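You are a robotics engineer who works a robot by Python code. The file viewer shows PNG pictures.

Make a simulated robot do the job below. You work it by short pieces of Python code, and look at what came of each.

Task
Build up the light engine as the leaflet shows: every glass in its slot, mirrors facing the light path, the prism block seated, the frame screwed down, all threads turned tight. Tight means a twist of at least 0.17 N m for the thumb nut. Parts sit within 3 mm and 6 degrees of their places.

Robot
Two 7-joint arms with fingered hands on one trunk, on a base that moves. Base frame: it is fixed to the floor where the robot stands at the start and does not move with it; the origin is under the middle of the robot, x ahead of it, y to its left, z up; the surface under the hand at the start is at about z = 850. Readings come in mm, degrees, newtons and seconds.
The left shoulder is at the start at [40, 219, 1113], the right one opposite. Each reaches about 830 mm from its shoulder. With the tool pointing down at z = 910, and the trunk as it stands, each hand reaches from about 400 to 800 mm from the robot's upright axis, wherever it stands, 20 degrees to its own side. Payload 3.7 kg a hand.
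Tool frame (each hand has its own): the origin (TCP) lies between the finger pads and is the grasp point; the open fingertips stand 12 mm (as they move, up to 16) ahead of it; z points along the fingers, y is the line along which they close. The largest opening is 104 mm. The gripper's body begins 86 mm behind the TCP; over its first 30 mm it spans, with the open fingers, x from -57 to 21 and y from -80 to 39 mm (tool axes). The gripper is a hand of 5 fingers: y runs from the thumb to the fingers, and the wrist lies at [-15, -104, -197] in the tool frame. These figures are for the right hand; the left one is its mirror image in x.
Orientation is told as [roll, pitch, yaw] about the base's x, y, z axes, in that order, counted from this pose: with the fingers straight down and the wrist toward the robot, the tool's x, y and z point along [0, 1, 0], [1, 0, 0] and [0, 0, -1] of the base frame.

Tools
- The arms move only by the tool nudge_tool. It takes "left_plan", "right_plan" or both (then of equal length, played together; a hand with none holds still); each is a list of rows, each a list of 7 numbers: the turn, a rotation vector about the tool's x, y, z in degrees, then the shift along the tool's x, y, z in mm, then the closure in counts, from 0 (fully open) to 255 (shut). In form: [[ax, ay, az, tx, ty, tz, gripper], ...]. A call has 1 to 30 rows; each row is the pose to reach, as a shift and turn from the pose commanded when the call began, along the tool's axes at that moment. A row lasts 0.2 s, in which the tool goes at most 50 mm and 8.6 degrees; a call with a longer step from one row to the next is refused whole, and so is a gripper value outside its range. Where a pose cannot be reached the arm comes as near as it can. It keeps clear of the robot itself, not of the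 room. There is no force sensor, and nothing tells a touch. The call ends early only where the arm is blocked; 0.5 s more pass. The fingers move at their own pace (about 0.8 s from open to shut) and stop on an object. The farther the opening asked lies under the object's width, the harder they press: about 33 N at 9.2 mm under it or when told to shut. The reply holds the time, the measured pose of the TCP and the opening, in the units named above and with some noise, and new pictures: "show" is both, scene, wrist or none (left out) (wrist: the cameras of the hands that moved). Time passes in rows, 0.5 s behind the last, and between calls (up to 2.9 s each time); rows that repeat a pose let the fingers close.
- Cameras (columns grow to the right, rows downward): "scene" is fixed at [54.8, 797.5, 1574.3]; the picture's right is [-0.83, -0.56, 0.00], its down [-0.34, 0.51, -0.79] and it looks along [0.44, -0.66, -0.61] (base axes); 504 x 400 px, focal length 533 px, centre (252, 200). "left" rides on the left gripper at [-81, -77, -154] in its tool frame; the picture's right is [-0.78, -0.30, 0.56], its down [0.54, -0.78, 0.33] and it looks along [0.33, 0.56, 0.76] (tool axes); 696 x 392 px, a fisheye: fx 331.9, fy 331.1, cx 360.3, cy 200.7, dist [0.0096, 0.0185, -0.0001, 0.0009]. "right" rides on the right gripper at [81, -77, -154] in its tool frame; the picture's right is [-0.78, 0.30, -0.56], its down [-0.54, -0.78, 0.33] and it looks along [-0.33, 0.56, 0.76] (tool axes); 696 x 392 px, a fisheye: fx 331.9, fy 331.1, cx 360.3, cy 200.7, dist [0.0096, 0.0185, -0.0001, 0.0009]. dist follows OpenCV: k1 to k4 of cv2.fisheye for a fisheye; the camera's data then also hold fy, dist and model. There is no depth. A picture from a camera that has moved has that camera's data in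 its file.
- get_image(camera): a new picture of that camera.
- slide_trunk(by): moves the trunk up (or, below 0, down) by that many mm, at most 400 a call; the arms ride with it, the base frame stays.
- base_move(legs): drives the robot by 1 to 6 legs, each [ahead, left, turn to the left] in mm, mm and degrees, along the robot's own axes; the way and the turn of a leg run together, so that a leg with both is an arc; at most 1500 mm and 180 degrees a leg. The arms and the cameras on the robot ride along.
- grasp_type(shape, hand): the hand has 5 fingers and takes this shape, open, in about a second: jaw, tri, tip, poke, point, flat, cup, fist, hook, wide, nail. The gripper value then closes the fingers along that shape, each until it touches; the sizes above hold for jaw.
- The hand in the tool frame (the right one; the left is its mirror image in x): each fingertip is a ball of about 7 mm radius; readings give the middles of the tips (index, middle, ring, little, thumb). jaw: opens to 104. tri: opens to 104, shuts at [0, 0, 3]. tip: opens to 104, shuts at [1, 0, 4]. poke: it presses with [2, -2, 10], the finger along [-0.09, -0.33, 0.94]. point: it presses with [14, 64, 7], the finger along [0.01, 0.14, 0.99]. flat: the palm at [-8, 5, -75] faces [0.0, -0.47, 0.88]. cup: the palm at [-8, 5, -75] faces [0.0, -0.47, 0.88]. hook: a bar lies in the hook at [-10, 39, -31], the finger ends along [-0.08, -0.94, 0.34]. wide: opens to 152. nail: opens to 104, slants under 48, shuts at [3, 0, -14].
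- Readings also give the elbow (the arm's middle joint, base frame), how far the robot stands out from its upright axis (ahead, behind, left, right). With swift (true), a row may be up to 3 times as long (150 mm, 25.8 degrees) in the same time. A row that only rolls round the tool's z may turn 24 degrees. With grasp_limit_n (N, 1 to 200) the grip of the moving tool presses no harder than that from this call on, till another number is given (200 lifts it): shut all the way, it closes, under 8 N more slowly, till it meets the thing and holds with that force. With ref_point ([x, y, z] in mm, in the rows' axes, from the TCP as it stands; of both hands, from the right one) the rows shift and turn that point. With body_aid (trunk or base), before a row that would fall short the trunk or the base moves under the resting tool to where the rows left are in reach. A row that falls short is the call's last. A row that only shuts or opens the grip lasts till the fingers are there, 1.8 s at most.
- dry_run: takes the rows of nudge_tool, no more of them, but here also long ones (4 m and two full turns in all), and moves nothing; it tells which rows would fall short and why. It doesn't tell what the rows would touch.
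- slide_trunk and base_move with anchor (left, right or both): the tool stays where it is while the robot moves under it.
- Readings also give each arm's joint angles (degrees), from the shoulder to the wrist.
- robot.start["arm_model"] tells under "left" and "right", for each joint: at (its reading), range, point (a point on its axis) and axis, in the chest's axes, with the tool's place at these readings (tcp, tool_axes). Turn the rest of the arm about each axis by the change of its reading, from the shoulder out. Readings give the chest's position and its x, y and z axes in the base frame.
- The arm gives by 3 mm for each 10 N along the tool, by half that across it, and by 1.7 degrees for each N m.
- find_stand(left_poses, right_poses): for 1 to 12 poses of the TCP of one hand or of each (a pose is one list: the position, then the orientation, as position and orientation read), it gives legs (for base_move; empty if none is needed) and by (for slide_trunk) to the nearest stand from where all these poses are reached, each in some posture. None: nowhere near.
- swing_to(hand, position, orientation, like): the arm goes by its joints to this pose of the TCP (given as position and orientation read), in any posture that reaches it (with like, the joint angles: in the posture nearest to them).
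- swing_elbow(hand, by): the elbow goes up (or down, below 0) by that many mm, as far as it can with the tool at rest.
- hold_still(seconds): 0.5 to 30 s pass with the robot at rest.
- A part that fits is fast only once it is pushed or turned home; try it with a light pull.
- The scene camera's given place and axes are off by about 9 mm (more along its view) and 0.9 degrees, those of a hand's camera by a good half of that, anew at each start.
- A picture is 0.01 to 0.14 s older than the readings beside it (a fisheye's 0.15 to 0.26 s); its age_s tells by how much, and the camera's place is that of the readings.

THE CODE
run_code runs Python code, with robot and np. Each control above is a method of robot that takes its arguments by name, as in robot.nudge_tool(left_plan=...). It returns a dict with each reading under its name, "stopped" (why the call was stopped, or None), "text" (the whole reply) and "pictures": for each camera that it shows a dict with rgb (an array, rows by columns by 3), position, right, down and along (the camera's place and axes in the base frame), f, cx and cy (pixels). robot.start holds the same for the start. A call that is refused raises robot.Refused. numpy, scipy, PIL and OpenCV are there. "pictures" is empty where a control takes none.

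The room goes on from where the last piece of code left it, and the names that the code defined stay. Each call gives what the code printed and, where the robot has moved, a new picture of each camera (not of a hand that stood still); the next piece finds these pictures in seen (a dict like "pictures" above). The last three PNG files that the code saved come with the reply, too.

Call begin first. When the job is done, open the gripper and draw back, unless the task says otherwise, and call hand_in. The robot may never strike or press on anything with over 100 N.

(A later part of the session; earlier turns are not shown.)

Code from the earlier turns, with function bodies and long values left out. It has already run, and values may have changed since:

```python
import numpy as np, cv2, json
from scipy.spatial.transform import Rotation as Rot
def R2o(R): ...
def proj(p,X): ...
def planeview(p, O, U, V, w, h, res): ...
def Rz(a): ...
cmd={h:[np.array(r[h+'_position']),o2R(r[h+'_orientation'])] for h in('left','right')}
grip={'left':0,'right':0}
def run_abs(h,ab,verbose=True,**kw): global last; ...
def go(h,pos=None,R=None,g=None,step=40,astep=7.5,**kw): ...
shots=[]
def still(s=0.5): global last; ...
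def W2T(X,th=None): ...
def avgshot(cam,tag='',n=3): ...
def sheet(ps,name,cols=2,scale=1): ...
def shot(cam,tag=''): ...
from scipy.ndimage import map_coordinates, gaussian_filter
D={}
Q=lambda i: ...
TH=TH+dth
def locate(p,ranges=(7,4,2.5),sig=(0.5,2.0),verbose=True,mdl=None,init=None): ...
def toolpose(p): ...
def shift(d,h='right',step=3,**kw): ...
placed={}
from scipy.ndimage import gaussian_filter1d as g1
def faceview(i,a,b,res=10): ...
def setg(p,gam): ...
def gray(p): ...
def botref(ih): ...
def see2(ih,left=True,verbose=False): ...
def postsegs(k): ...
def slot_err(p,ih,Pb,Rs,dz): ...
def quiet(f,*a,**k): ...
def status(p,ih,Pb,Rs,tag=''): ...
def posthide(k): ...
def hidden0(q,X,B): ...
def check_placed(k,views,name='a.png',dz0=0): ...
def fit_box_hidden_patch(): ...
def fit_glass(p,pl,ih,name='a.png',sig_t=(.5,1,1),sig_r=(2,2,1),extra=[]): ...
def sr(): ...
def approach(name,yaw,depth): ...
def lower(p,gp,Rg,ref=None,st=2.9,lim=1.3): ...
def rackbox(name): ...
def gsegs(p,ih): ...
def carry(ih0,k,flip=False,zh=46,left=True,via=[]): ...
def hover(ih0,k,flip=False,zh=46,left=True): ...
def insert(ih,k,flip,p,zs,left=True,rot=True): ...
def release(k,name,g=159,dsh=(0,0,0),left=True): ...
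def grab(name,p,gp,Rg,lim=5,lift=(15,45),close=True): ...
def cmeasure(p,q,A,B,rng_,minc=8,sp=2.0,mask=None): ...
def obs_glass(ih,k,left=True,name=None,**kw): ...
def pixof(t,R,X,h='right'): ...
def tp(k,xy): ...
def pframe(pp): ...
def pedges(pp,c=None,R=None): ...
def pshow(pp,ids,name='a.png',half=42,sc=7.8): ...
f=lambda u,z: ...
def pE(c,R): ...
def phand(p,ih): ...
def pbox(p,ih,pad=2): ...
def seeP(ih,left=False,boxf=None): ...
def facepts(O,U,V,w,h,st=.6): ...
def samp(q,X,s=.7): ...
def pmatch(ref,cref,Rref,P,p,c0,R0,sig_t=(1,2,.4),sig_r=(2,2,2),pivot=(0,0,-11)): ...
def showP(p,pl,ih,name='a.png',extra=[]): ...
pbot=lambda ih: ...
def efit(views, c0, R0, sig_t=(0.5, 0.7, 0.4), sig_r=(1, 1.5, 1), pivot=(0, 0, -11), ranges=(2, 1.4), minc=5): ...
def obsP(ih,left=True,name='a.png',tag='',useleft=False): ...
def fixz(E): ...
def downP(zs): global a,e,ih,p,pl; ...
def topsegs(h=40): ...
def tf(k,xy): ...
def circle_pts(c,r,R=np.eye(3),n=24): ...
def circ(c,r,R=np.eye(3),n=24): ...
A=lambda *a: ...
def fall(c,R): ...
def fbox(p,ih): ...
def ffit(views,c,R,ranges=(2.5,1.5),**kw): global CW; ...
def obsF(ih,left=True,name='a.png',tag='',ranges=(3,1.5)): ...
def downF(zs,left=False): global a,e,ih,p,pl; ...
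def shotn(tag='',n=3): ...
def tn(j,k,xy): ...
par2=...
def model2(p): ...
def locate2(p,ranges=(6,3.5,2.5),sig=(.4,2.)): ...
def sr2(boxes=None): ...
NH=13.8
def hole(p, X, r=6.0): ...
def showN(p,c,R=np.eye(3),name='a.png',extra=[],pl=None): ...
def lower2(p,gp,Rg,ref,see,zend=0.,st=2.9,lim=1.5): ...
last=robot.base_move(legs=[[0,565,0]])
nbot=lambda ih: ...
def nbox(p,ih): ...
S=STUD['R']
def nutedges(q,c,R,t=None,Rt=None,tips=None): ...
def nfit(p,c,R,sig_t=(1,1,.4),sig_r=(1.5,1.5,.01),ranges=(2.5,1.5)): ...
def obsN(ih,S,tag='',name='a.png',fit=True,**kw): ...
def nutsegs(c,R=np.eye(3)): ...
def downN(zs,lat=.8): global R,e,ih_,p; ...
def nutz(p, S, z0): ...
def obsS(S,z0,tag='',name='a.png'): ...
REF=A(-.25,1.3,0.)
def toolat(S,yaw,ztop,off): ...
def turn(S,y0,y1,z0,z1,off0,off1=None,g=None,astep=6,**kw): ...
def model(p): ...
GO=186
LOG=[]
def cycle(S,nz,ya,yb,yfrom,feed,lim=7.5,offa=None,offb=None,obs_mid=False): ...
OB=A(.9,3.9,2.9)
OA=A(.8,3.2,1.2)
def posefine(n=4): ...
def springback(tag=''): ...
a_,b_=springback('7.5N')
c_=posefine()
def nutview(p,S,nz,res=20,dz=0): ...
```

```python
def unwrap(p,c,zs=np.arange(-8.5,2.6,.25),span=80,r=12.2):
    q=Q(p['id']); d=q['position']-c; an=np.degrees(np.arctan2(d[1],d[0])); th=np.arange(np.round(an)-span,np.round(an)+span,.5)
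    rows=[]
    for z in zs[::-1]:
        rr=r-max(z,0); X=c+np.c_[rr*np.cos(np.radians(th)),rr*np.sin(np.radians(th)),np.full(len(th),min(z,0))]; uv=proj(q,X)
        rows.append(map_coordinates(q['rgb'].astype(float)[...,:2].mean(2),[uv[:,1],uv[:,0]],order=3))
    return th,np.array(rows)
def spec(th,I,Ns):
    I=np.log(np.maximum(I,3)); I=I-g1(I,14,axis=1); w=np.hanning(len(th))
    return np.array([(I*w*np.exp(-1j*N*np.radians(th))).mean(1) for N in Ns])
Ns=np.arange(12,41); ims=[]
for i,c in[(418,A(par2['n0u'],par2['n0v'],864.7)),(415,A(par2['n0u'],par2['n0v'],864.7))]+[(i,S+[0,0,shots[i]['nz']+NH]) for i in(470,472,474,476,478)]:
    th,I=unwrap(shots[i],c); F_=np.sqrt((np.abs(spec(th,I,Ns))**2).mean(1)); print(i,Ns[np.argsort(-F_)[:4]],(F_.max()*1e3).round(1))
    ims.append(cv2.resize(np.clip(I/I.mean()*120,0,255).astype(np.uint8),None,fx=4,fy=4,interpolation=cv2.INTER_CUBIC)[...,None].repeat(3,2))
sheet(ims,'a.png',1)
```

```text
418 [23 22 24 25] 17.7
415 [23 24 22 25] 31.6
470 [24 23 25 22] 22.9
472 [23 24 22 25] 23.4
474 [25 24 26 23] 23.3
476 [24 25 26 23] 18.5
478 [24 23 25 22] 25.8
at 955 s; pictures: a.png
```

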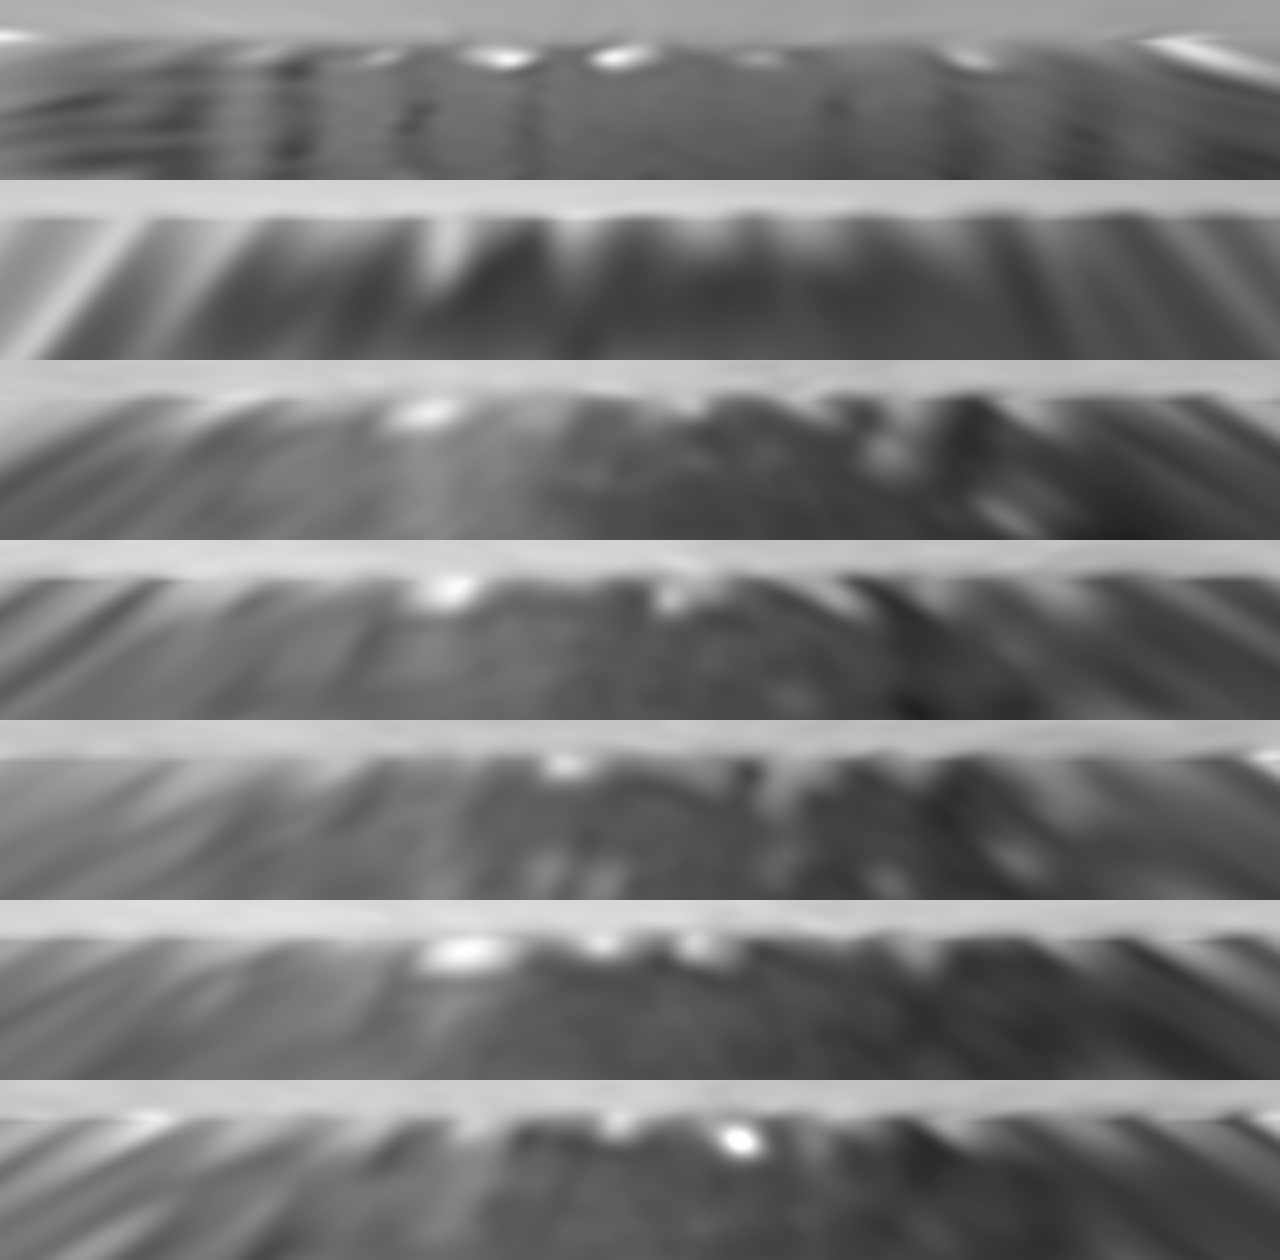

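```python
def phase(p,S,nz):
    th,I=unwrap(p,S+[0,0,nz+NH],zs=np.arange(-1.75,.3,.25),span=65); z=spec(th,I,[24])[0].mean(); return (-np.degrees(np.angle(z))/24)%15,abs(z)*1e3
print([(i,np.round(phase(shots[i],S,shots[i]['nz']),1).tolist()) for i in range(454,479,2)])
nzR=-7.8
turn(S,-60,60,nzR+.8,nzR+.5,OB,OA,astep=8); p=obsS(S,nzR,' open',None); print(np.round(phase(p,S,nzR),1))
d=(S+[0,0,nzR+NH+.2]-p['true'][1]@REF)-p['true'][0]; shift(d)
go('right',g=255,grasp_limit_n=15,verbose=False); p=obsS(S,nzR,' closed',None); print(np.round(phase(p,S,nzR),1))
y=60
for k in range(6):
    turn(S,y,y-4,nzR+.1,nzR+.1,OA); y-=4; p=obsS(S,nzR,' step',None); print('    phase',np.round(phase(p,S,nzR),1))
a_,b_=springback('15N'); print(np.round(phase(a_,S,nzR),1),np.round(phase(b_,S,nzR),1))
```

```text
[(454, [3.7, 39.1]), (456, [13.9, 43.0]), (458, [3.5, 42.7]), (460, [3.0, 48.0]), (462, [2.6, 46.1]), (464, [3.0, 44.8]), (466, [2.8, 41.3]), (468, [4.4, 55.3]), (470, [3.9, 40.4]), (472, [5.5, 45.7]), (474, [4.3, 41.2]), (476, [7.6, 39.9]), (478, [10.8, 53.9])]
 open 483 nut z -7.88 [-0.    0.08] in hand [-0.23  1.99  0.62] yaw 59.97 (-0.03) off [0.5 2.7 1.2] 26.9 [9.0, 20.5, 4.0] [-8.7, 21.3, 4.7] [-0.7, -22.0, 2.6]
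[ 9.5 46.5]
 closed 484 nut z -8.01 [-0.01  0.03] in hand [-0.69  1.2   0.53] yaw 60.02 (0.02) off [0.1 3.  1.4] 17.0 [8.8, 15.1, 4.8] [-9.1, 16.1, 4.0] [-0.7, -17.3, 3.1]
[ 9.2 42.7]
 step 485 nut z -8.04 [0.03 0.02] in hand [-0.94  1.39  0.48] yaw 56.30 (0.30) off [0.2 3.5 1.3] 16.3 [9.5, 15.5, 4.6] [-9.1, 16.1, 4.0] [-0.6, -15.5, 3.6]
    phase [ 9.3 53.7]
 step 486 nut z -8.08 [ 0.01 -0.02] in hand [-1.15  1.62  0.58] yaw 52.11 (0.11) off [-0.1  3.5  1.4] 16.1 [9.5, 15.5, 4.6] [-9.1, 16.1, 4.0] [-0.6, -15.5, 3.6]
    phase [ 9.9 28.1]
 step 487 nut z -7.95 [ 0.02 -0.03] in hand [-1.2   1.55  0.37] yaw 48.12 (0.12) off [-0.1  3.6  1.3] 16.1 [9.0, 14.2, 5.4] [-9.1, 16.1, 4.0] [0.4, -15.7, 3.1]
    phase [ 9.7 42.6]
 step 488 nut z -8.05 [-0.01 -0.03] in hand [-1.39  1.5   0.46] yaw 44.12 (0.12) off [-0.1  3.8  1.3] 16.1 [9.0, 14.2, 5.4] [-9.1, 16.1, 4.0] [0.4, -15.6, 3.0]
    phase [ 8.7 29.2]
 step 489 nut z -8.05 [ 0.02 -0.05] in hand [-1.79  1.57  0.38] yaw 40.15 (0.15) off [-0.4  4.1  1.2] 16.0 [8.4, 13.9, 3.8] [-9.1, 16.1, 4.0] [-1.0, -15.5, 3.2]
    phase [10.1 33.9]
 step 490 nut z -8.00 [ 0.01 -0.07] in hand [-1.99  1.57  0.35] yaw 36.30 (0.30) off [-0.4  4.4  1.2] 15.7 [8.4, 13.9, 3.8] [-9.1, 16.1, 4.0] [-1.2, -16.3, 3.6]
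    phase [10.4 34.6]
15N spring-back deg [-0.185 -0.057 -0.284] mm [ 1.02 -1.33 -0.24] -> twist ~0.17 Nm [8.4, 13.9, 3.8] [-9.1, 16.1, 4.0] [-1.2, -16.3, 3.6]
[10.9 26.9] [10.1 54. ]
at 973 s; pictures: scene, right
```

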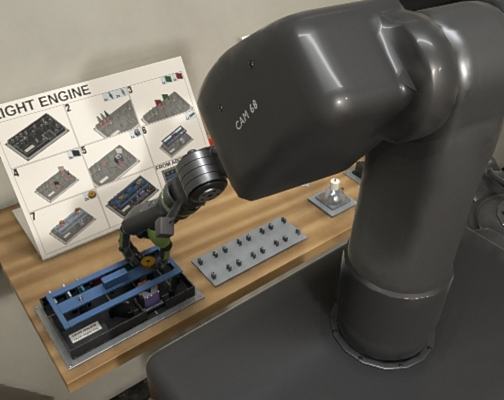

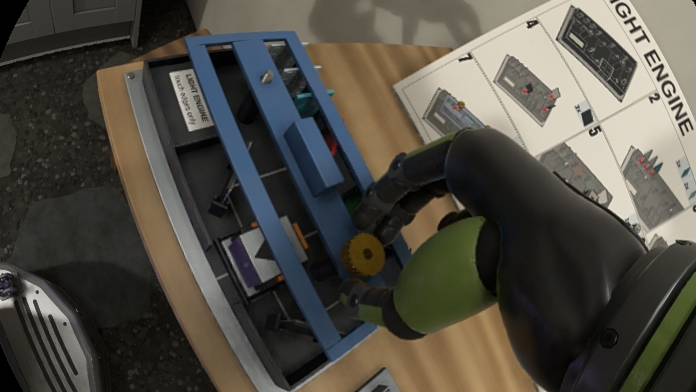

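```python
def tighten(S,nz,yfrom,y0,steps,lim,off0,off1,da=5):
    turn(S,yfrom,y0,nz+.8,nz+.5,off0,off1,astep=8); p=obsS(S,nz,' open',None); print('    phase',np.round(phase(p,S,nz),1))
    d=(S+[0,0,nz+NH+.1]-p['true'][1]@REF)-p['true'][0]; shift(d)
    go('right',g=255,grasp_limit_n=lim,verbose=False); p=obsS(S,nz,' closed',None); print('    phase',np.round(phase(p,S,nz),1)); y=y0
    for k in range(steps):
        turn(S,y,y-da,nz,nz,off1); y-=da; p=obsS(S,nz,' step','a.png'); print('    phase',np.round(phase(p,S,nz),1))
        if np.abs(p['nh']-[-.5,1.5,.3]).max()>3.2: print('off centre'); break
    a_,b_=springback('%gN'%lim); print(np.round(phase(a_,S,nz),1),np.round(phase(b_,S,nz),1)); return y
nzR=-7.95
y=tighten(S,nzR,36,55,5,27,OA,OA)
```

```text
open 493 nut z -7.87 [-0.02  0.  ] in hand [0.09 2.05 0.3 ] yaw 54.87 (-0.13) off [0.6 2.4 1.1] 29.7 [9.7, 21.8, 3.7] [-8.6, 21.4, 4.0] [-0.9, -21.6, 3.1]
    phase [ 9.4 44.1]
 closed 494 nut z -7.98 [-0.01  0.02] in hand [-0.29  1.74  0.18] yaw 54.90 (-0.10) off [0.3 2.1 1.1] 17.3 [9.0, 15.8, 3.8] [-10.4, 15.3, 4.6] [0.3, -16.6, 2.0]
    phase [ 8.8 38.6]
 step 495 nut z -7.99 [ 0.01 -0.04] in hand [-0.12  1.97  0.03] yaw 50.22 (0.22) off [0.5 2.6 1.2] 16.9 [10.9, 15.2, 4.0] [-9.3, 15.2, 3.0] [0.3, -16.6, 2.0]
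    phase [ 9.3 37.3]
 step 496 nut z -7.95 [ 0.01 -0.02] in hand [-0.28  1.56  0.07] yaw 45.14 (0.14) off [0.6 3.  1.3] 16.4 [9.4, 15.5, 3.9] [-9.3, 15.2, 3.0] [-1.7, -15.9, 2.4]
    phase [ 9.9 49. ]
 step 497 nut z -7.87 [ 0.   -0.02] in hand [ 0.    1.09 -0.06] yaw 40.14 (0.14) off [1.1 3.1 1.2] 15.1 [8.6, 15.3, 3.0] [-6.9, 15.5, 4.2] [-1.7, -15.9, 2.4]
    phase [ 8.8 36.7]
 step 498 nut z -8.04 [ 0.01 -0.02] in hand [-0.4   1.62  0.07] yaw 35.19 (0.19) off [0.5 3.1 1.2] 15.3 [7.6, 15.8, 4.2] [-9.4, 14.4, 3.7] [-1.5, -15.5, 1.8]
    phase [ 6.8 39.2]
 step 499 nut z -7.91 [-0.   -0.11] in hand [ 0.27  1.24 -0.12] yaw 30.26 (0.26) off [1.1 2.7 1.1] 15.5 [7.6, 15.8, 4.2] [-8.0, 14.6, 4.2] [-0.3, -15.8, 2.7]
    phase [14.7 29.7]
27N spring-back deg [ 0.031  0.142 -0.163] mm [-1.14  0.69  0.02] -> twist ~0.10 Nm [7.6, 15.8, 4.2] [-8.0, 14.6, 4.2] [-0.3, -15.8, 2.7]
[14.6 30.8] [ 2.2 30. ]
at 988 s; pictures: scene, right, a.png
```

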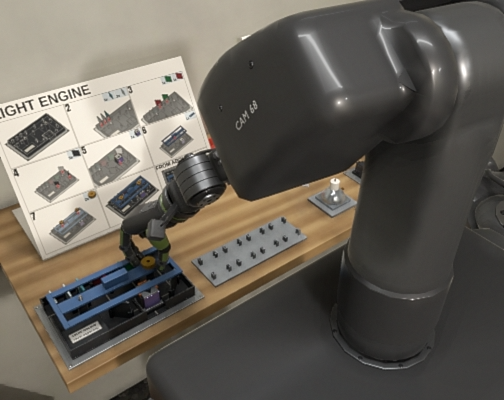

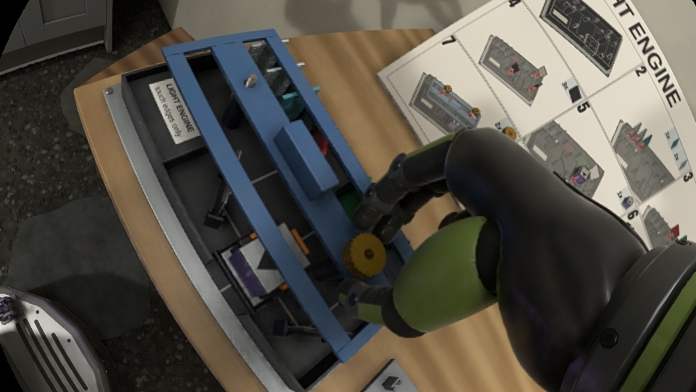

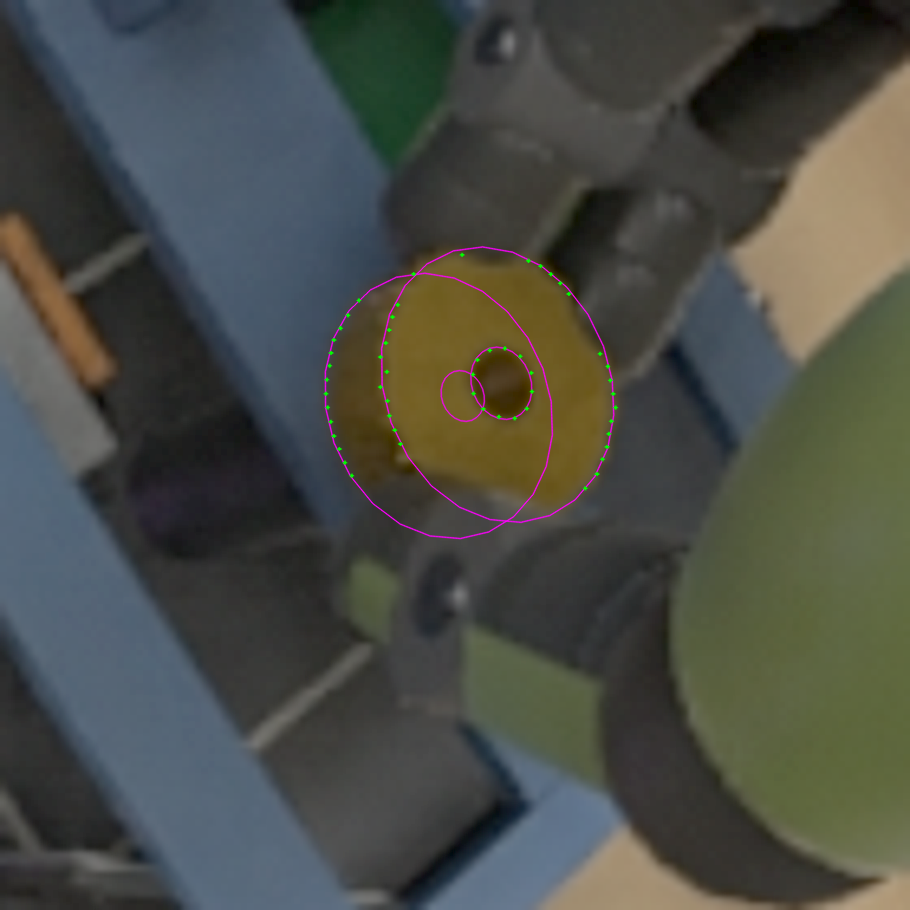

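```python
y=tighten(S,nzR,y,58,8,34,OA,OA)
```

```text
open 502 nut z -7.89 [-0.    0.07] in hand [-0.92  2.7   0.39] yaw 58.01 (0.01) off [-0.5  2.4  1.2] 28.2 [7.8, 21.2, 3.6] [-8.0, 21.6, 3.2] [0.2, -22.8, 3.2]
    phase [14.9 56.7]
 closed 503 nut z -7.97 [0.   0.06] in hand [-0.39  1.46  0.1 ] yaw 58.02 (0.02) off [-0.7  2.4  1.1] 15.4 [8.8, 15.4, 3.5] [-8.2, 15.0, 3.6] [-0.3, -16.4, 2.3]
    phase [15.  45.3]
 step 504 nut z -7.92 [0.01 0.07] in hand [ 0.55  3.08 -0.25] yaw 52.94 (-0.06) off [0.4 1.4 1. ] 13.7 [9.6, 16.0, 4.2] [-11.9, 11.8, 3.1] [0.6, -14.0, 2.5]
    phase [ 0.7 36.2]
 step 505 nut z -8.05 [ 0. -0.] in hand [-0.2   2.78  0.08] yaw 48.19 (0.19) off [-0.1  2.1  1.2] 11.9 [14.0, 14.1, 3.3] [-8.0, 13.5, 3.6] [0.1, -13.5, 2.3]
    phase [ 0.5 23.1]
 step 506 nut z -7.93 [ 0.   -0.02] in hand [2.05 1.32 0.21] yaw 42.90 (-0.10) off [2.4 1.5 1.4] 14.5 [1.4, 16.5, 4.0] [-9.3, 10.8, 3.3] [-0.8, -14.4, 2.1]
    phase [ 0.4 34.1]
 step 507 nut z -8.10 [ 0.   -0.02] in hand [ 2.72  1.39 -0.06] yaw 37.99 (-0.01) off [2.6 0.8 1. ] 14.7 [0.7, 16.9, 2.5] [-9.7, 11.7, 3.3] [-3.3, -14.2, 1.9]
    phase [ 0.7 31.2]
off centre
34N spring-back deg [0.1   0.226 0.228] mm [-2.9   3.    0.07] -> twist ~-0.13 Nm [14.3, 15.9, 3.6] [-9.4, 2.8, -0.1] [-7.0, -7.7, 0.9]
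[ 0.4 45.2] [14.3 51.2]
at 1001 s; pictures: scene, right, a.png
```

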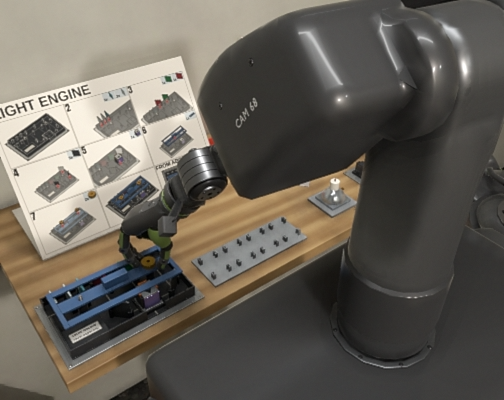

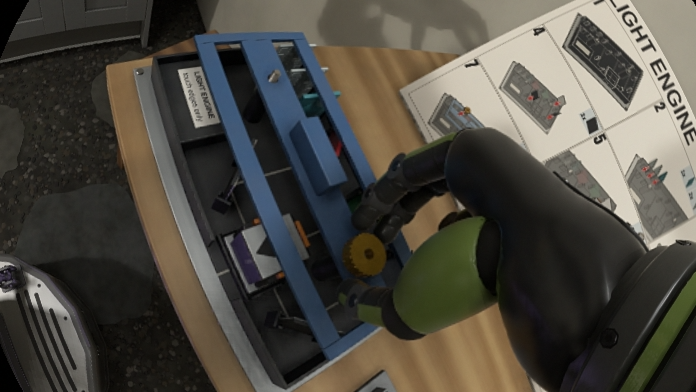

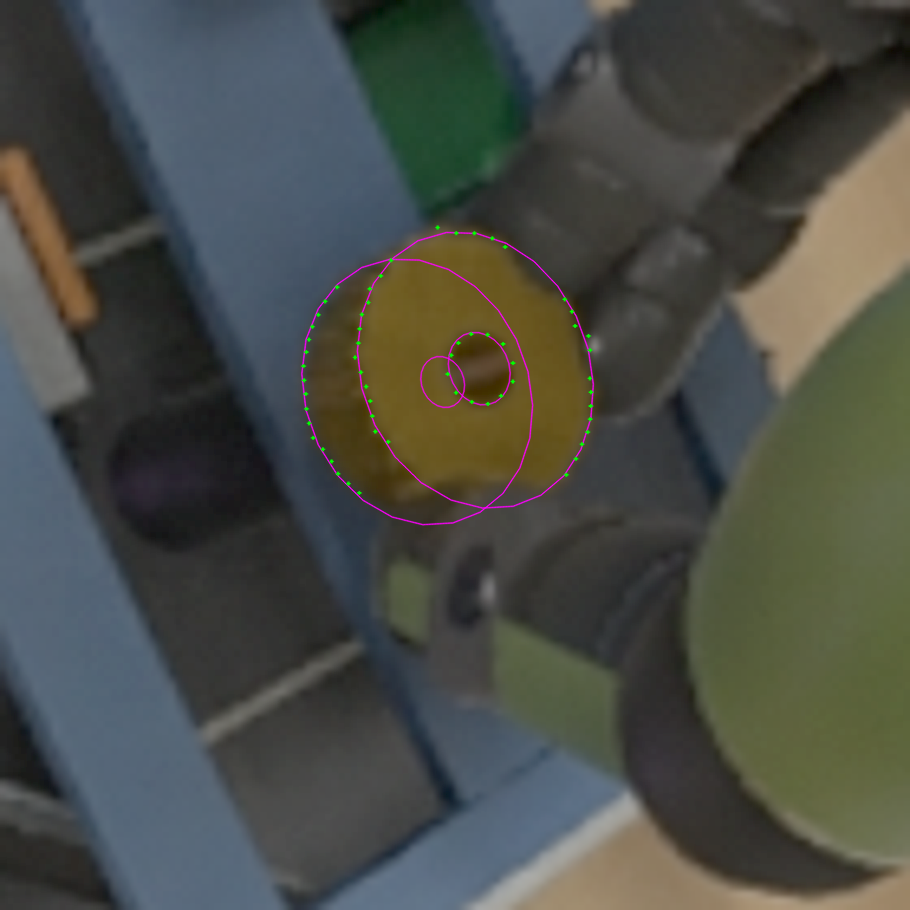

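```python
def quickloc(tag=''):
    p=shot('right',tag); p['placed']=list(placed); D[p['id']]=np.zeros(6); locate(p,(6,3.5,2.5,2),verbose=False); p['true']=toolpose(p); return p
def dy(p): return np.degrees(Rot.from_matrix(p['true'][1]@(Rz(TH).T@cmd['right'][1]).T).as_rotvec())
def rawshots(n):
    out=[]
    for k in range(n):
        p=shot('right','q'); out.append(p)
    for p in out: p['placed']=list(placed); D[p['id']]=np.zeros(6); locate(p,(6,3.5,2.5,2),verbose=False); p['true']=toolpose(p)
    return out
def twist(S,nz,y0,y1,off,closed=True,astep=6):
    turn(S,y0,y1,nz,nz,off,astep=astep); t0=last['time']; ps=rawshots(4); still(1.0); ps+=rawshots(1)
    if closed: go('right',g=GO,verbose=False); still(.8)
    b=posefine(); r0=dy(b)
    for p in ps: print('   t',p.get('time'),p.get('age_s'),'rot vs free',(dy(p)-r0).round(2),'shift',(p['true'][0]-b['true'][0]).round(2),p['tips'][0],p['tips'][1],p['tips'][4])
    print('   free dyaw',r0.round(2),'phase',np.round(phase(b,S,nz),1)); return ps,b
turn(S,y,60,nzR+.8,nzR+.3,OA,astep=8); still(.7)
print('control'); twist(S,nzR+.2,60,30,OA,False)
turn(S,30,60,nzR+.5,nzR+.3,OA,astep=8); p=obsS(S,nzR,' open',None); print('    phase',np.round(phase(p,S,nzR),1))
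d=(S+[0,0,nzR+NH-.1]-p['true'][1]@REF)-p['true'][0]; shift(d)
go('right',g=255,grasp_limit_n=18,verbose=False)
print('18 N'); ps,b=twist(S,nzR-.1,60,30,OA)
```

```text
control
   t None 0.183 rot vs free [-0.02 -0.03  1.04] shift [ 0.16  0.16 -0.14] [8.8, 21.1, 3.5] [-7.8, 22.2, 5.0] [0.3, -21.0, 3.1]
   t None 0.183 rot vs free [-0.02 -0.03  1.05] shift [ 0.16  0.16 -0.14] [8.8, 21.1, 3.5] [-7.8, 22.2, 5.0] [0.3, -21.0, 3.1]
   t None 0.183 rot vs free [-0.02 -0.03  1.05] shift [ 0.17  0.15 -0.15] [8.8, 21.1, 3.5] [-7.8, 22.2, 5.0] [0.3, -21.0, 3.1]
   t None 0.183 rot vs free [-0.01 -0.03  1.05] shift [ 0.17  0.15 -0.16] [8.8, 21.1, 3.5] [-7.8, 22.2, 5.0] [0.3, -21.0, 3.1]
   t None 0.183 rot vs free [-0. -0. -0.] shift [ 0.02 -0.03 -0.01] [8.8, 21.1, 3.5] [-7.8, 22.2, 5.0] [0.3, -21.0, 3.1]
   free dyaw [-0.22  0.09 -0.14] phase [15.  38.7]
 open 516 nut z -7.78 [-0.03  0.1 ] in hand [-0.61  1.57  0.06] yaw 59.81 (-0.19) off [0.3 3.3 1.1] 30.4 [8.8, 21.1, 3.5] [-7.8, 22.2, 5.0] [0.3, -21.0, 3.1]
    phase [12.6 45.9]
18 N
   t None 0.185 rot vs free [ 0.06 -0.01  2.12] shift [ 0.19  0.11 -0.12] [9.9, 13.8, 3.6] [-8.2, 17.6, 4.1] [-3.4, -14.8, 1.9]
   t None 0.185 rot vs free [ 0.06 -0.01  2.13] shift [ 0.19  0.1  -0.13] [9.9, 13.8, 3.6] [-8.2, 17.6, 4.1] [-3.4, -14.8, 1.9]
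   t None 0.185 rot vs free [ 0.06 -0.01  2.12] shift [ 0.19  0.1  -0.1 ] [9.9, 13.8, 3.6] [-8.2, 17.6, 4.1] [-3.4, -14.8, 1.9]
   t None 0.185 rot vs free [ 0.07 -0.01  2.13] shift [ 0.19  0.1  -0.13] [9.9, 13.8, 3.6] [-8.2, 17.6, 4.1] [-3.4, -14.8, 1.9]
   t None 0.185 rot vs free [ 0.03 -0.08  0.14] shift [ 0.13 -0.18 -0.37] [9.9, 13.8, 3.6] [-8.2, 17.6, 4.1] [-0.6, -14.8, 2.4]
   free dyaw [ 0.02 -0.12 -0.11] phase [ 3.7 40.9]
at 1015 s; pictures: scene, right
```

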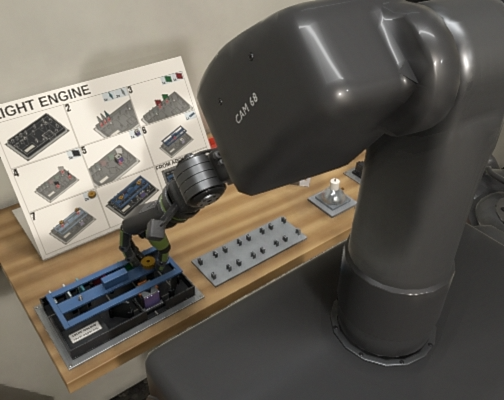

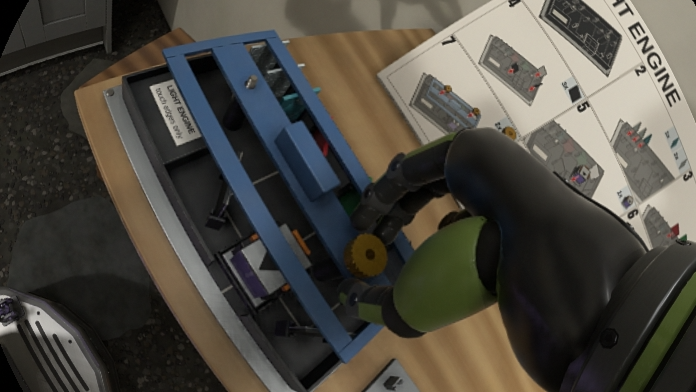

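```python
def twist2(S,nz,y0,y1,off,lim,astep=4,hold=1):
    if lim: go('right',g=255,grasp_limit_n=lim,verbose=False)
    n=int(np.ceil(abs(y1-y0)/astep)); g=grip['right']
    ab=[toolat(S,y0+(y1-y0)*s,nz+NH,off)+(g,) for s in np.r_[np.arange(1,n+1)/n,np.ones(hold)]]
    run_abs('right',ab,verbose=False); ps=rawshots(1); still(.5); ps+=rawshots(1)
    if lim: go('right',g=GO,verbose=False); still(.6)
    b=posefine(3); r0=dy(b)
    for p in ps: print('   lim',lim,'age',p.get('age_s'),'rot vs free',(dy(p)-r0).round(2),'shift',(p['true'][0]-b['true'][0]).round(2),p['tips'][0],p['tips'][1],p['tips'][4])
    print('   phase at end',np.round(phase(b,S,nz),1)); return (dy(ps[0])-r0)[2]
def back(S,nz,y0,y1,off):
    turn(S,y0,y1,nz+.4,nz+.2,off,astep=8); p=obsS(S,nz,' open',None); print('    phase',np.round(phase(p,S,nz),1))
    d=(S+[0,0,nz+NH-.1]-p['true'][1]@REF)-p['true'][0]; shift(d); return p
back(S,nzR,30,60,OA); twist2(S,nzR,60,48,OA,0)
for k in range(3):
    back(S,nzR,48,60,OA); twist2(S,nzR,60,48,OA,18)
p=back(S,nzR,48,60,OA)
```

```text
open 523 nut z -7.82 [-0.03  0.1 ] in hand [-0.86  1.83 -0.45] yaw 59.92 (-0.08) off [-0.   3.2  0.7] 27.9 [8.3, 21.2, 4.1] [-9.3, 21.1, 4.6] [-0.6, -22.3, 2.9]
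    phase [ 1.2 69.6]
   lim 0 age 0.187 rot vs free [0.15 0.07 0.14] shift [-0.09 -0.39 -0.57] [8.3, 21.2, 4.1] [-9.3, 21.1, 4.6] [-0.6, -22.3, 2.9]
   lim 0 age 0.197 rot vs free [ 0.   -0.01 -0.02] shift [ 0.2   0.04 -0.15] [8.3, 21.2, 4.1] [-9.3, 21.1, 4.6] [-0.6, -22.3, 2.9]
   phase at end [ 2.  63.6]
 open 527 nut z -7.86 [-0.03  0.11] in hand [-1.49  1.96 -0.9 ] yaw 59.86 (-0.14) off [-0.6  3.4  0.2] 27.9 [8.3, 21.2, 4.1] [-9.3, 21.1, 4.6] [-0.6, -22.3, 2.9]
    phase [ 0.6 64.1]
   lim 18 age 0.206 rot vs free [ 0.09 -0.04  0.07] shift [ 0.26  0.55 -0.11] [8.6, 14.7, 2.8] [-9.4, 16.0, 4.3] [-2.6, -16.0, 2.1]
   lim 18 age 0.183 rot vs free [ 0.02 -0.04  0.15] shift [ 0.23  0.46 -0.08] [8.6, 14.7, 2.8] [-9.4, 16.0, 4.3] [-2.6, -16.0, 1.6]
   phase at end [12.6 50.3]
 open 531 nut z -7.86 [-0.03  0.15] in hand [-1.73  2.18  0.34] yaw 59.84 (-0.16) off [-1.   3.3  1.4] 29.6 [9.1, 20.1, 3.2] [-9.1, 21.6, 3.8] [-0.3, -21.3, 2.8]
    phase [11.3 48.6]
   lim 18 age 0.208 rot vs free [ 0.08 -0.05  0.16] shift [0.16 1.08 0.31] [9.2, 15.3, 4.6] [-8.3, 15.2, 4.5] [-1.7, -15.8, 2.0]
   lim 18 age 0.185 rot vs free [ 0.06 -0.05  0.19] shift [0.69 0.89 0.2 ] [9.2, 15.3, 4.6] [-8.3, 15.2, 4.5] [-1.7, -15.8, 2.0]
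   phase at end [11.7 30.5]
 open 535 nut z -7.79 [-0.04  0.07] in hand [-1.04  1.23 -0.03] yaw 59.97 (-0.03) off [0.1 3.7 1.1] 26.6 [9.1, 21.6, 3.7] [-9.2, 21.5, 4.0] [0.8, -22.5, 3.1]
    phase [ 9.9 37.6]
   lim 18 age 0.194 rot vs free [ 0.05 -0.    0.06] shift [-0.42 -0.19 -0.77] [8.5, 14.4, 3.8] [-8.8, 16.0, 3.1] [-2.9, -16.4, 2.3]
   lim 18 age 0.204 rot vs free [0.01 0.   0.15] shift [-0.4 -0.2 -0.6] [8.5, 14.4, 3.8] [-8.8, 16.0, 3.1] [-2.9, -15.0, 2.8]
   phase at end [10.7 50.4]
 open 539 nut z -7.92 [-0.03  0.1 ] in hand [-2.09  1.31  0.67] yaw 59.81 (-0.19) off [-0.8  4.2  1.7] 28.2 [7.6, 21.0, 3.6] [-9.1, 21.4, 4.4] [-1.2, -21.6, 4.0]
    phase [ 9.4 49.4]
at 1045 s; pictures: scene, right
```

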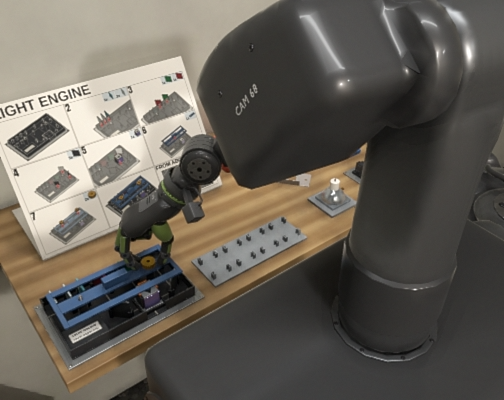

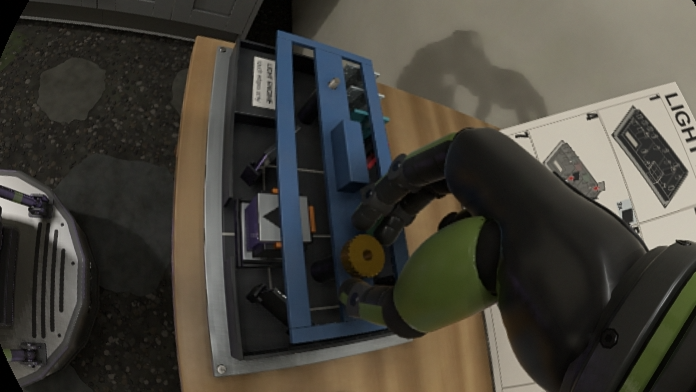

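```python
for s in shots[480:]:
    if s['cam']=='right' and 'true' in s:
        t,R=s['true']; cp,cR=s['cmd']; rv=np.degrees(Rot.from_matrix(R@(Rz(TH).T@cR).T).as_rotvec()); T=np.array(s['tips'])
        print(s['id'],'yaw %.0f'%R2o(R)[2],'closed' if T[0,1]<18.5 else 'open  ','drot',rv.round(2),'off',(t-W2T(cp)).round(1),'nut in hand',(R.T@(S+[0,0,nzR+NH]-t)).round(1),T[0,:2],T[1,:2],T[4,:2])
```

```text
480 yaw -60 closed drot [ 0.08 -0.08 -0.12] off [1.8 5.  2.7] nut in hand [-1.6  1.8 -0.3] [ 8.1 14.3] [-9.3 16.6] [ -0.9 -17.5]
481 yaw -60 closed drot [ 0.09 -0.06 -0.13] off [1.5 4.  2.7] nut in hand [-0.8  1.1 -0.3] [ 7.5 18.3] [-8.9 21. ] [ -0.8 -20.9]
482 yaw -60 closed drot [ 0.09 -0.04 -0.14] off [1.7 4.  2.5] nut in hand [-1.   1.  -0.6] [ 7.5 18.3] [-8.9 21. ] [ -0.8 -21.7]
483 yaw 60 open   drot [-0.18 -0.14 -0.03] off [0.5 2.7 1.2] nut in hand [-0.3  1.9  0.7] [ 9.  20.5] [-8.7 21.3] [ -0.7 -22. ]
484 yaw 60 closed drot [-0.16 -0.1   0.02] off [0.1 3.  1.4] nut in hand [-0.7  1.2  0.5] [ 8.8 15.1] [-9.1 16.1] [ -0.7 -17.3]
485 yaw 56 closed drot [-0.1   0.07  0.3 ] off [0.2 3.5 1.3] nut in hand [-0.9  1.4  0.4] [ 9.5 15.5] [-9.1 16.1] [ -0.6 -15.5]
486 yaw 52 closed drot [-0.2  -0.15  0.11] off [-0.1  3.5  1.4] nut in hand [-1.1  1.6  0.5] [ 9.5 15.5] [-9.1 16.1] [ -0.6 -15.5]
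487 yaw 48 closed drot [-0.03  0.01  0.12] off [-0.1  3.6  1.3] nut in hand [-1.2  1.6  0.4] [ 9.  14.2] [-9.1 16.1] [  0.4 -15.7]
488 yaw 44 closed drot [0.14 0.14 0.12] off [-0.1  3.8  1.3] nut in hand [-1.4  1.5  0.4] [ 9.  14.2] [-9.1 16.1] [  0.4 -15.6]
489 yaw 40 closed drot [0.07 0.04 0.15] off [-0.4  4.1  1.2] nut in hand [-1.7  1.6  0.3] [ 8.4 13.9] [-9.1 16.1] [ -1.  -15.5]
490 yaw 36 closed drot [-0.04 -0.2   0.3 ] off [-0.4  4.4  1.2] nut in hand [-1.9  1.6  0.3] [ 8.4 13.9] [-9.1 16.1] [ -1.2 -16.3]
491 yaw 36 closed drot [-0.05 -0.19  0.32] off [-0.4  4.3  1.3] nut in hand [-1.9  1.6  0.4] [ 8.4 13.9] [-9.1 16.1] [ -1.2 -16.3]
492 yaw 36 open   drot [-0.24 -0.25  0.04] off [0.6 3.  1.1] nut in hand [-0.2  1.6  0.1] [ 9.7 21.8] [-8.6 21.4] [ -0.9 -21.6]
493 yaw 55 open   drot [-0.28 -0.15 -0.13] off [0.6 2.4 1.1] nut in hand [0.1 2.1 0.4] [ 9.7 21.8] [-8.6 21.4] [ -0.9 -21.6]
494 yaw 55 closed drot [-0.27 -0.17 -0.1 ] off [0.3 2.1 1.1] nut in hand [-0.3  1.7  0.2] [ 9.  15.8] [-10.4  15.3] [  0.3 -16.6]
495 yaw 50 closed drot [-0.23 -0.07  0.22] off [0.5 2.6 1.2] nut in hand [-0.1  2.  -0. ] [10.9 15.2] [-9.3 15.2] [  0.3 -16.6]
496 yaw 45 closed drot [ 0.16 -0.3   0.14] off [0.6 3.  1.3] nut in hand [-0.3  1.6  0.1] [ 9.4 15.5] [-9.3 15.2] [ -1.7 -15.9]
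497 yaw 40 closed drot [ 0.12 -0.24  0.14] off [1.1 3.1 1.2] nut in hand [0.  1.1 0. ] [ 8.6 15.3] [-6.9 15.5] [ -1.7 -15.9]
498 yaw 35 closed drot [ 0.04 -0.26  0.19] off [0.5 3.1 1.2] nut in hand [-0.4  1.6 -0. ] [ 7.6 15.8] [-9.4 14.4] [ -1.5 -15.5]
499 yaw 30 closed drot [-0.11 -0.31  0.26] off [1.1 2.7 1.1] nut in hand [ 0.4  1.3 -0.1] [ 7.6 15.8] [-8.  14.6] [ -0.3 -15.8]
500 yaw 30 closed drot [-0.11 -0.31  0.25] off [1.1 2.7 1.1] nut in hand [ 0.4  1.3 -0.1] [ 7.6 15.8] [-8.  14.6] [ -0.3 -15.8]
501 yaw 30 open   drot [-0.08 -0.17  0.09] off [-0.   3.4  1.2] nut in hand [-0.8  2.  -0. ] [ 7.8 21.2] [-8.  21.6] [  0.2 -22.8]
502 yaw 58 open   drot [-0.18 -0.04  0.01] off [-0.5  2.4  1.2] nut in hand [-1.   2.6  0.4] [ 7.8 21.2] [-8.  21.6] [  0.2 -22.8]
503 yaw 58 closed drot [-0.2  -0.05  0.02] off [-0.7  2.4  1.1] nut in hand [-0.4  1.4  0.1] [ 8.8 15.4] [-8.2 15. ] [ -0.3 -16.4]
504 yaw 53 closed drot [-0.06  0.03 -0.06] off [0.4 1.4 1. ] nut in hand [ 0.5  3.  -0.2] [ 9.6 16. ] [-11.9  11.8] [  0.6 -14. ]
505 yaw 48 closed drot [-0.18 -0.04  0.19] off [-0.1  2.1  1.2] nut in hand [-0.2  2.8 -0. ] [14.  14.1] [-8.  13.5] [  0.1 -13.5]
506 yaw 43 closed drot [-0.23 -0.34 -0.1 ] off [2.4 1.5 1.4] nut in hand [2.1 1.3 0.2] [ 1.4 16.5] [-9.3 10.8] [ -0.8 -14.4]
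507 yaw 38 closed drot [-0.29 -0.31 -0.01] off [2.6 0.8 1. ] nut in hand [ 2.7  1.4 -0.2] [ 0.7 16.9] [-9.7 11.7] [ -3.3 -14.2]
508 yaw 38 closed drot [-0.29 -0.29 -0.13] off [2.9 0.2 1.1] nut in hand [ 3.4  1.5 -0.2] [14.3 15.9] [-9.4  2.8] [-7.  -7.7]
509 yaw 38 open   drot [-0.19 -0.07  0.09] off [-0.   3.2  1.1] nut in hand [-0.8  1.9 -0.1] [ 8.8 21.1] [-7.8 22.2] [  0.2 -23.2]
510 yaw 31 open   drot [-0.23  0.06  0.9 ] off [0.3 3.3 1. ] nut in hand [-0.6  1.7 -0. ] [ 8.8 21.1] [-7.8 22.2] [  0.3 -21. ]
511 yaw 31 open   drot [-0.23  0.07  0.9 ] off [0.3 3.3 1. ] nut in hand [-0.6  1.7 -0. ] [ 8.8 21.1] [-7.8 22.2] [  0.3 -21. ]
512 yaw 31 open   drot [-0.24  0.06  0.9 ] off [0.3 3.3 1. ] nut in hand [-0.6  1.7 -0. ] [ 8.8 21.1] [-7.8 22.2] [  0.3 -21. ]
513 yaw 31 open   drot [-0.23  0.06  0.9 ] off [0.3 3.3 1. ] nut in hand [-0.6  1.7 -0. ] [ 8.8 21.1] [-7.8 22.2] [  0.3 -21. ]
514 yaw 30 open   drot [-0.22  0.09 -0.15] off [0.1 3.1 1.1] nut in hand [-0.5  1.9  0.1] [ 8.8 21.1] [-7.8 22.2] [  0.3 -21. ]
515 yaw 30 open   drot [-0.22  0.09 -0.14] off [0.1 3.2 1.1] nut in hand [-0.6  1.9  0.1] [ 8.8 21.1] [-7.8 22.2] [  0.3 -21. ]
516 yaw 60 open   drot [ 0.06 -0.16 -0.19] off [0.3 3.3 1.1] nut in hand [-0.7  1.5  0.2] [ 8.8 21.1] [-7.8 22.2] [  0.3 -21. ]
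517 yaw 32 closed drot [ 0.08 -0.13  2.01] off [-0.6  4.2  1.5] nut in hand [-1.9  1.9  0.2] [ 9.9 13.8] [-8.2 17.6] [ -3.4 -14.8]
518 yaw 32 closed drot [ 0.08 -0.14  2.01] off [-0.6  4.2  1.5] nut in hand [-1.9  1.9  0.2] [ 9.9 13.8] [-8.2 17.6] [ -3.4 -14.8]
519 yaw 32 closed drot [ 0.08 -0.13  2.01] off [-0.6  4.2  1.5] nut in hand [-1.9  1.9  0.2] [ 9.9 13.8] [-8.2 17.6] [ -3.4 -14.8]
520 yaw 32 closed drot [ 0.08 -0.14  2.01] off [-0.6  4.2  1.5] nut in hand [-1.9  1.9  0.2] [ 9.9 13.8] [-8.2 17.6] [ -3.4 -14.8]
521 yaw 30 closed drot [ 0.04 -0.21  0.03] off [-0.7  3.9  1.3] nut in hand [-1.6  2.2 -0. ] [ 9.9 13.8] [-8.2 17.6] [ -0.6 -14.8]
522 yaw 30 open   drot [ 0.02 -0.12 -0.11] off [-0.8  4.1  1.6] nut in hand [-1.8  2.2  0.4] [ 8.3 21.2] [-9.3 21.1] [ -0.6 -22.3]
523 yaw 60 open   drot [ 0.05 -0.1  -0.08] off [-0.   3.2  0.7] nut in hand [-0.9  1.8 -0.3] [ 8.3 21.2] [-9.3 21.1] [ -0.6 -22.3]
524 yaw 48 open   drot [0.02 0.03 0.07] off [-0.6  2.2  0.2] nut in hand [-0.6  3.  -1. ] [ 8.3 21.2] [-9.3 21.1] [ -0.6 -22.3]
525 yaw 48 open   drot [-0.12 -0.05 -0.09] off [-0.3  2.6  0.6] nut in hand [-0.7  2.5 -0.6] [ 8.3 21.2] [-9.3 21.1] [ -0.6 -22.3]
526 yaw 48 open   drot [-0.12 -0.04 -0.07] off [-0.5  2.6  0.8] nut in hand [-0.8  2.6 -0.4] [ 8.3 21.2] [-9.3 21.1] [ -0.6 -22.3]
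527 yaw 60 open   drot [ 0.04 -0.18 -0.14] off [-0.6  3.4  0.2] nut in hand [-1.6  1.9 -0.8] [ 8.3 21.2] [-9.3 21.1] [ -0.6 -22.3]
528 yaw 48 closed drot [0.13 0.02 0.28] off [-0.2  3.6  2. ] nut in hand [-1.3  1.7  0.8] [ 8.6 14.7] [-9.4 16. ] [ -2.6 -16. ]
529 yaw 48 closed drot [0.06 0.02 0.37] off [-0.3  3.5  2. ] nut in hand [-1.3  1.8  0.8] [ 8.6 14.7] [-9.4 16. ] [ -2.6 -16. ]
530 yaw 48 open   drot [0.04 0.06 0.22] off [-0.5  3.   2.1] nut in hand [-1.1  2.3  0.9] [ 9.1 20.1] [-9.1 21.6] [ -0.3 -21.3]
531 yaw 60 open   drot [ 0.17 -0.09 -0.16] off [-1.   3.3  1.4] nut in hand [-1.8  2.1  0.4] [ 9.1 20.1] [-9.1 21.6] [ -0.3 -21.3]
532 yaw 48 closed drot [-0.28 -0.11  0.07] off [0.1 3.7 1.6] nut in hand [-1.1  1.4  0.4] [ 9.2 15.3] [-8.3 15.2] [ -1.7 -15.8]
533 yaw 48 closed drot [-0.3  -0.11  0.1 ] off [0.7 3.5 1.5] nut in hand [-0.6  1.2  0.3] [ 9.2 15.3] [-8.3 15.2] [ -1.7 -15.8]
534 yaw 48 open   drot [-0.36 -0.06 -0.09] off [-0.   2.6  1.3] nut in hand [-0.5  2.3  0.1] [ 9.1 21.6] [-9.2 21.5] [  0.8 -22.5]
535 yaw 60 open   drot [-0.17 -0.21 -0.03] off [0.1 3.7 1.1] nut in hand [-1.1  1.2  0.1] [ 9.1 21.6] [-9.2 21.5] [  0.8 -22.5]
536 yaw 48 closed drot [-0.07  0.05  0.22] off [-0.5  3.8  0.7] nut in hand [-1.7  1.7 -0.5] [ 8.5 14.4] [-8.8 16. ] [ -2.9 -16.4]
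537 yaw 48 closed drot [-0.11  0.06  0.31] off [-0.5  3.8  0.9] nut in hand [-1.6  1.7 -0.3] [ 8.5 14.4] [-8.8 16. ] [ -2.9 -15. ]
538 yaw 48 open   drot [-0.11  0.05  0.16] off [-0.1  4.   1.5] nut in hand [-1.5  1.3  0.3] [ 7.6 21. ] [-9.1 21.4] [ -1.2 -21.6]
539 yaw 60 open   drot [-0.03  0.05 -0.19] off [-0.8  4.2  1.7] nut in hand [-2.2  1.2  0.7] [ 7.6 21. ] [-9.1 21.4] [ -1.2 -21.6]
at 1045 s; pictures: none, as the robot has not moved
```

```python
d=(S+[0,0,nzR+NH+1.5]-p['true'][1]@REF)-p['true'][0]; shift(d); p=obsS(S,nzR,' open',None); z_free=p['off'][2]
go('right',g=255,grasp_limit_n=18,verbose=False); p=obsS(S,nzR,' closed',None)
for k in range(7):
    shift([0,0,-1.6]); p=obsS(S,nzR,' push %.1f'%(1.6*(k+1)),'a.png'); tipdepth=np.mean([p['tips'][j][2] for j in(0,1,4)])-p['nh'][2]
    print('      force ~%.1f N, tips %.1f below the top'%((p['off'][2]-z_free)/.3,tipdepth))
    if tipdepth>4.2 or (p['off'][2]-z_free)>8.5: break
shift([0,0,p['off'][2]-z_free]); go('right',g=GO,verbose=False); p=obsS(S,nzR,' open',None); print(np.round(phase(p,S,nzR),1))
```

```text
open 540 nut z -7.83 [-0.02  0.08] in hand [3.19 2.19 0.24] yaw 59.83 (-0.17) off [0.1 2.8 1.4] 28.2 [7.6, 21.0, 3.6] [-9.1, 21.4, 4.4] [-1.2, -21.6, 4.0]
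 closed 541 nut z -7.99 [0.03 0.05] in hand [3.71 1.81 0.48] yaw 59.85 (-0.15) off [0.8 2.9 1.5] 16.9 [8.9, 18.1, 4.2] [-9.9, 11.3, 2.8] [-0.5, -15.1, 2.3]
 push 1.6 542 nut z -7.96 [0.01 0.01] in hand [ 3.75  2.2  -0.  ] yaw 59.86 (-0.14) off [0.6 2.5 2.6] 16.3 [8.9, 18.1, 4.2] [-9.9, 11.3, 2.8] [-1.8, -14.0, 2.3]
      force ~4.1 N, tips 3.1 below the top
 push 3.2 543 nut z -7.84 [0.01 0.04] in hand [ 4.54  2.24 -0.45] yaw 59.84 (-0.16) off [1.2 2.1 3.9] 16.5 [8.9, 18.1, 4.2] [-8.7, 10.8, 3.0] [-1.8, -14.0, 2.3]
      force ~8.3 N, tips 3.6 below the top
 push 4.8 544 nut z -7.80 [0.01 0.07] in hand [ 4.46  2.26 -1.04] yaw 59.78 (-0.22) off [1.2 2.1 4.9] 16.7 [8.9, 18.1, 4.2] [-8.7, 10.8, 3.0] [-1.8, -14.0, 2.3]
      force ~11.8 N, tips 4.2 below the top
 open 545 nut z -7.79 [-0.03  0.12] in hand [ 2.74  2.23 -1.46] yaw 59.82 (-0.18) off [-0.4  3.1  1. ] 27.7 [7.7, 20.8, 3.5] [-8.6, 20.8, 2.9] [-0.2, -21.3, 2.9]
[ 9.2 67. ]
at 1054 s; pictures: scene, a.png
```

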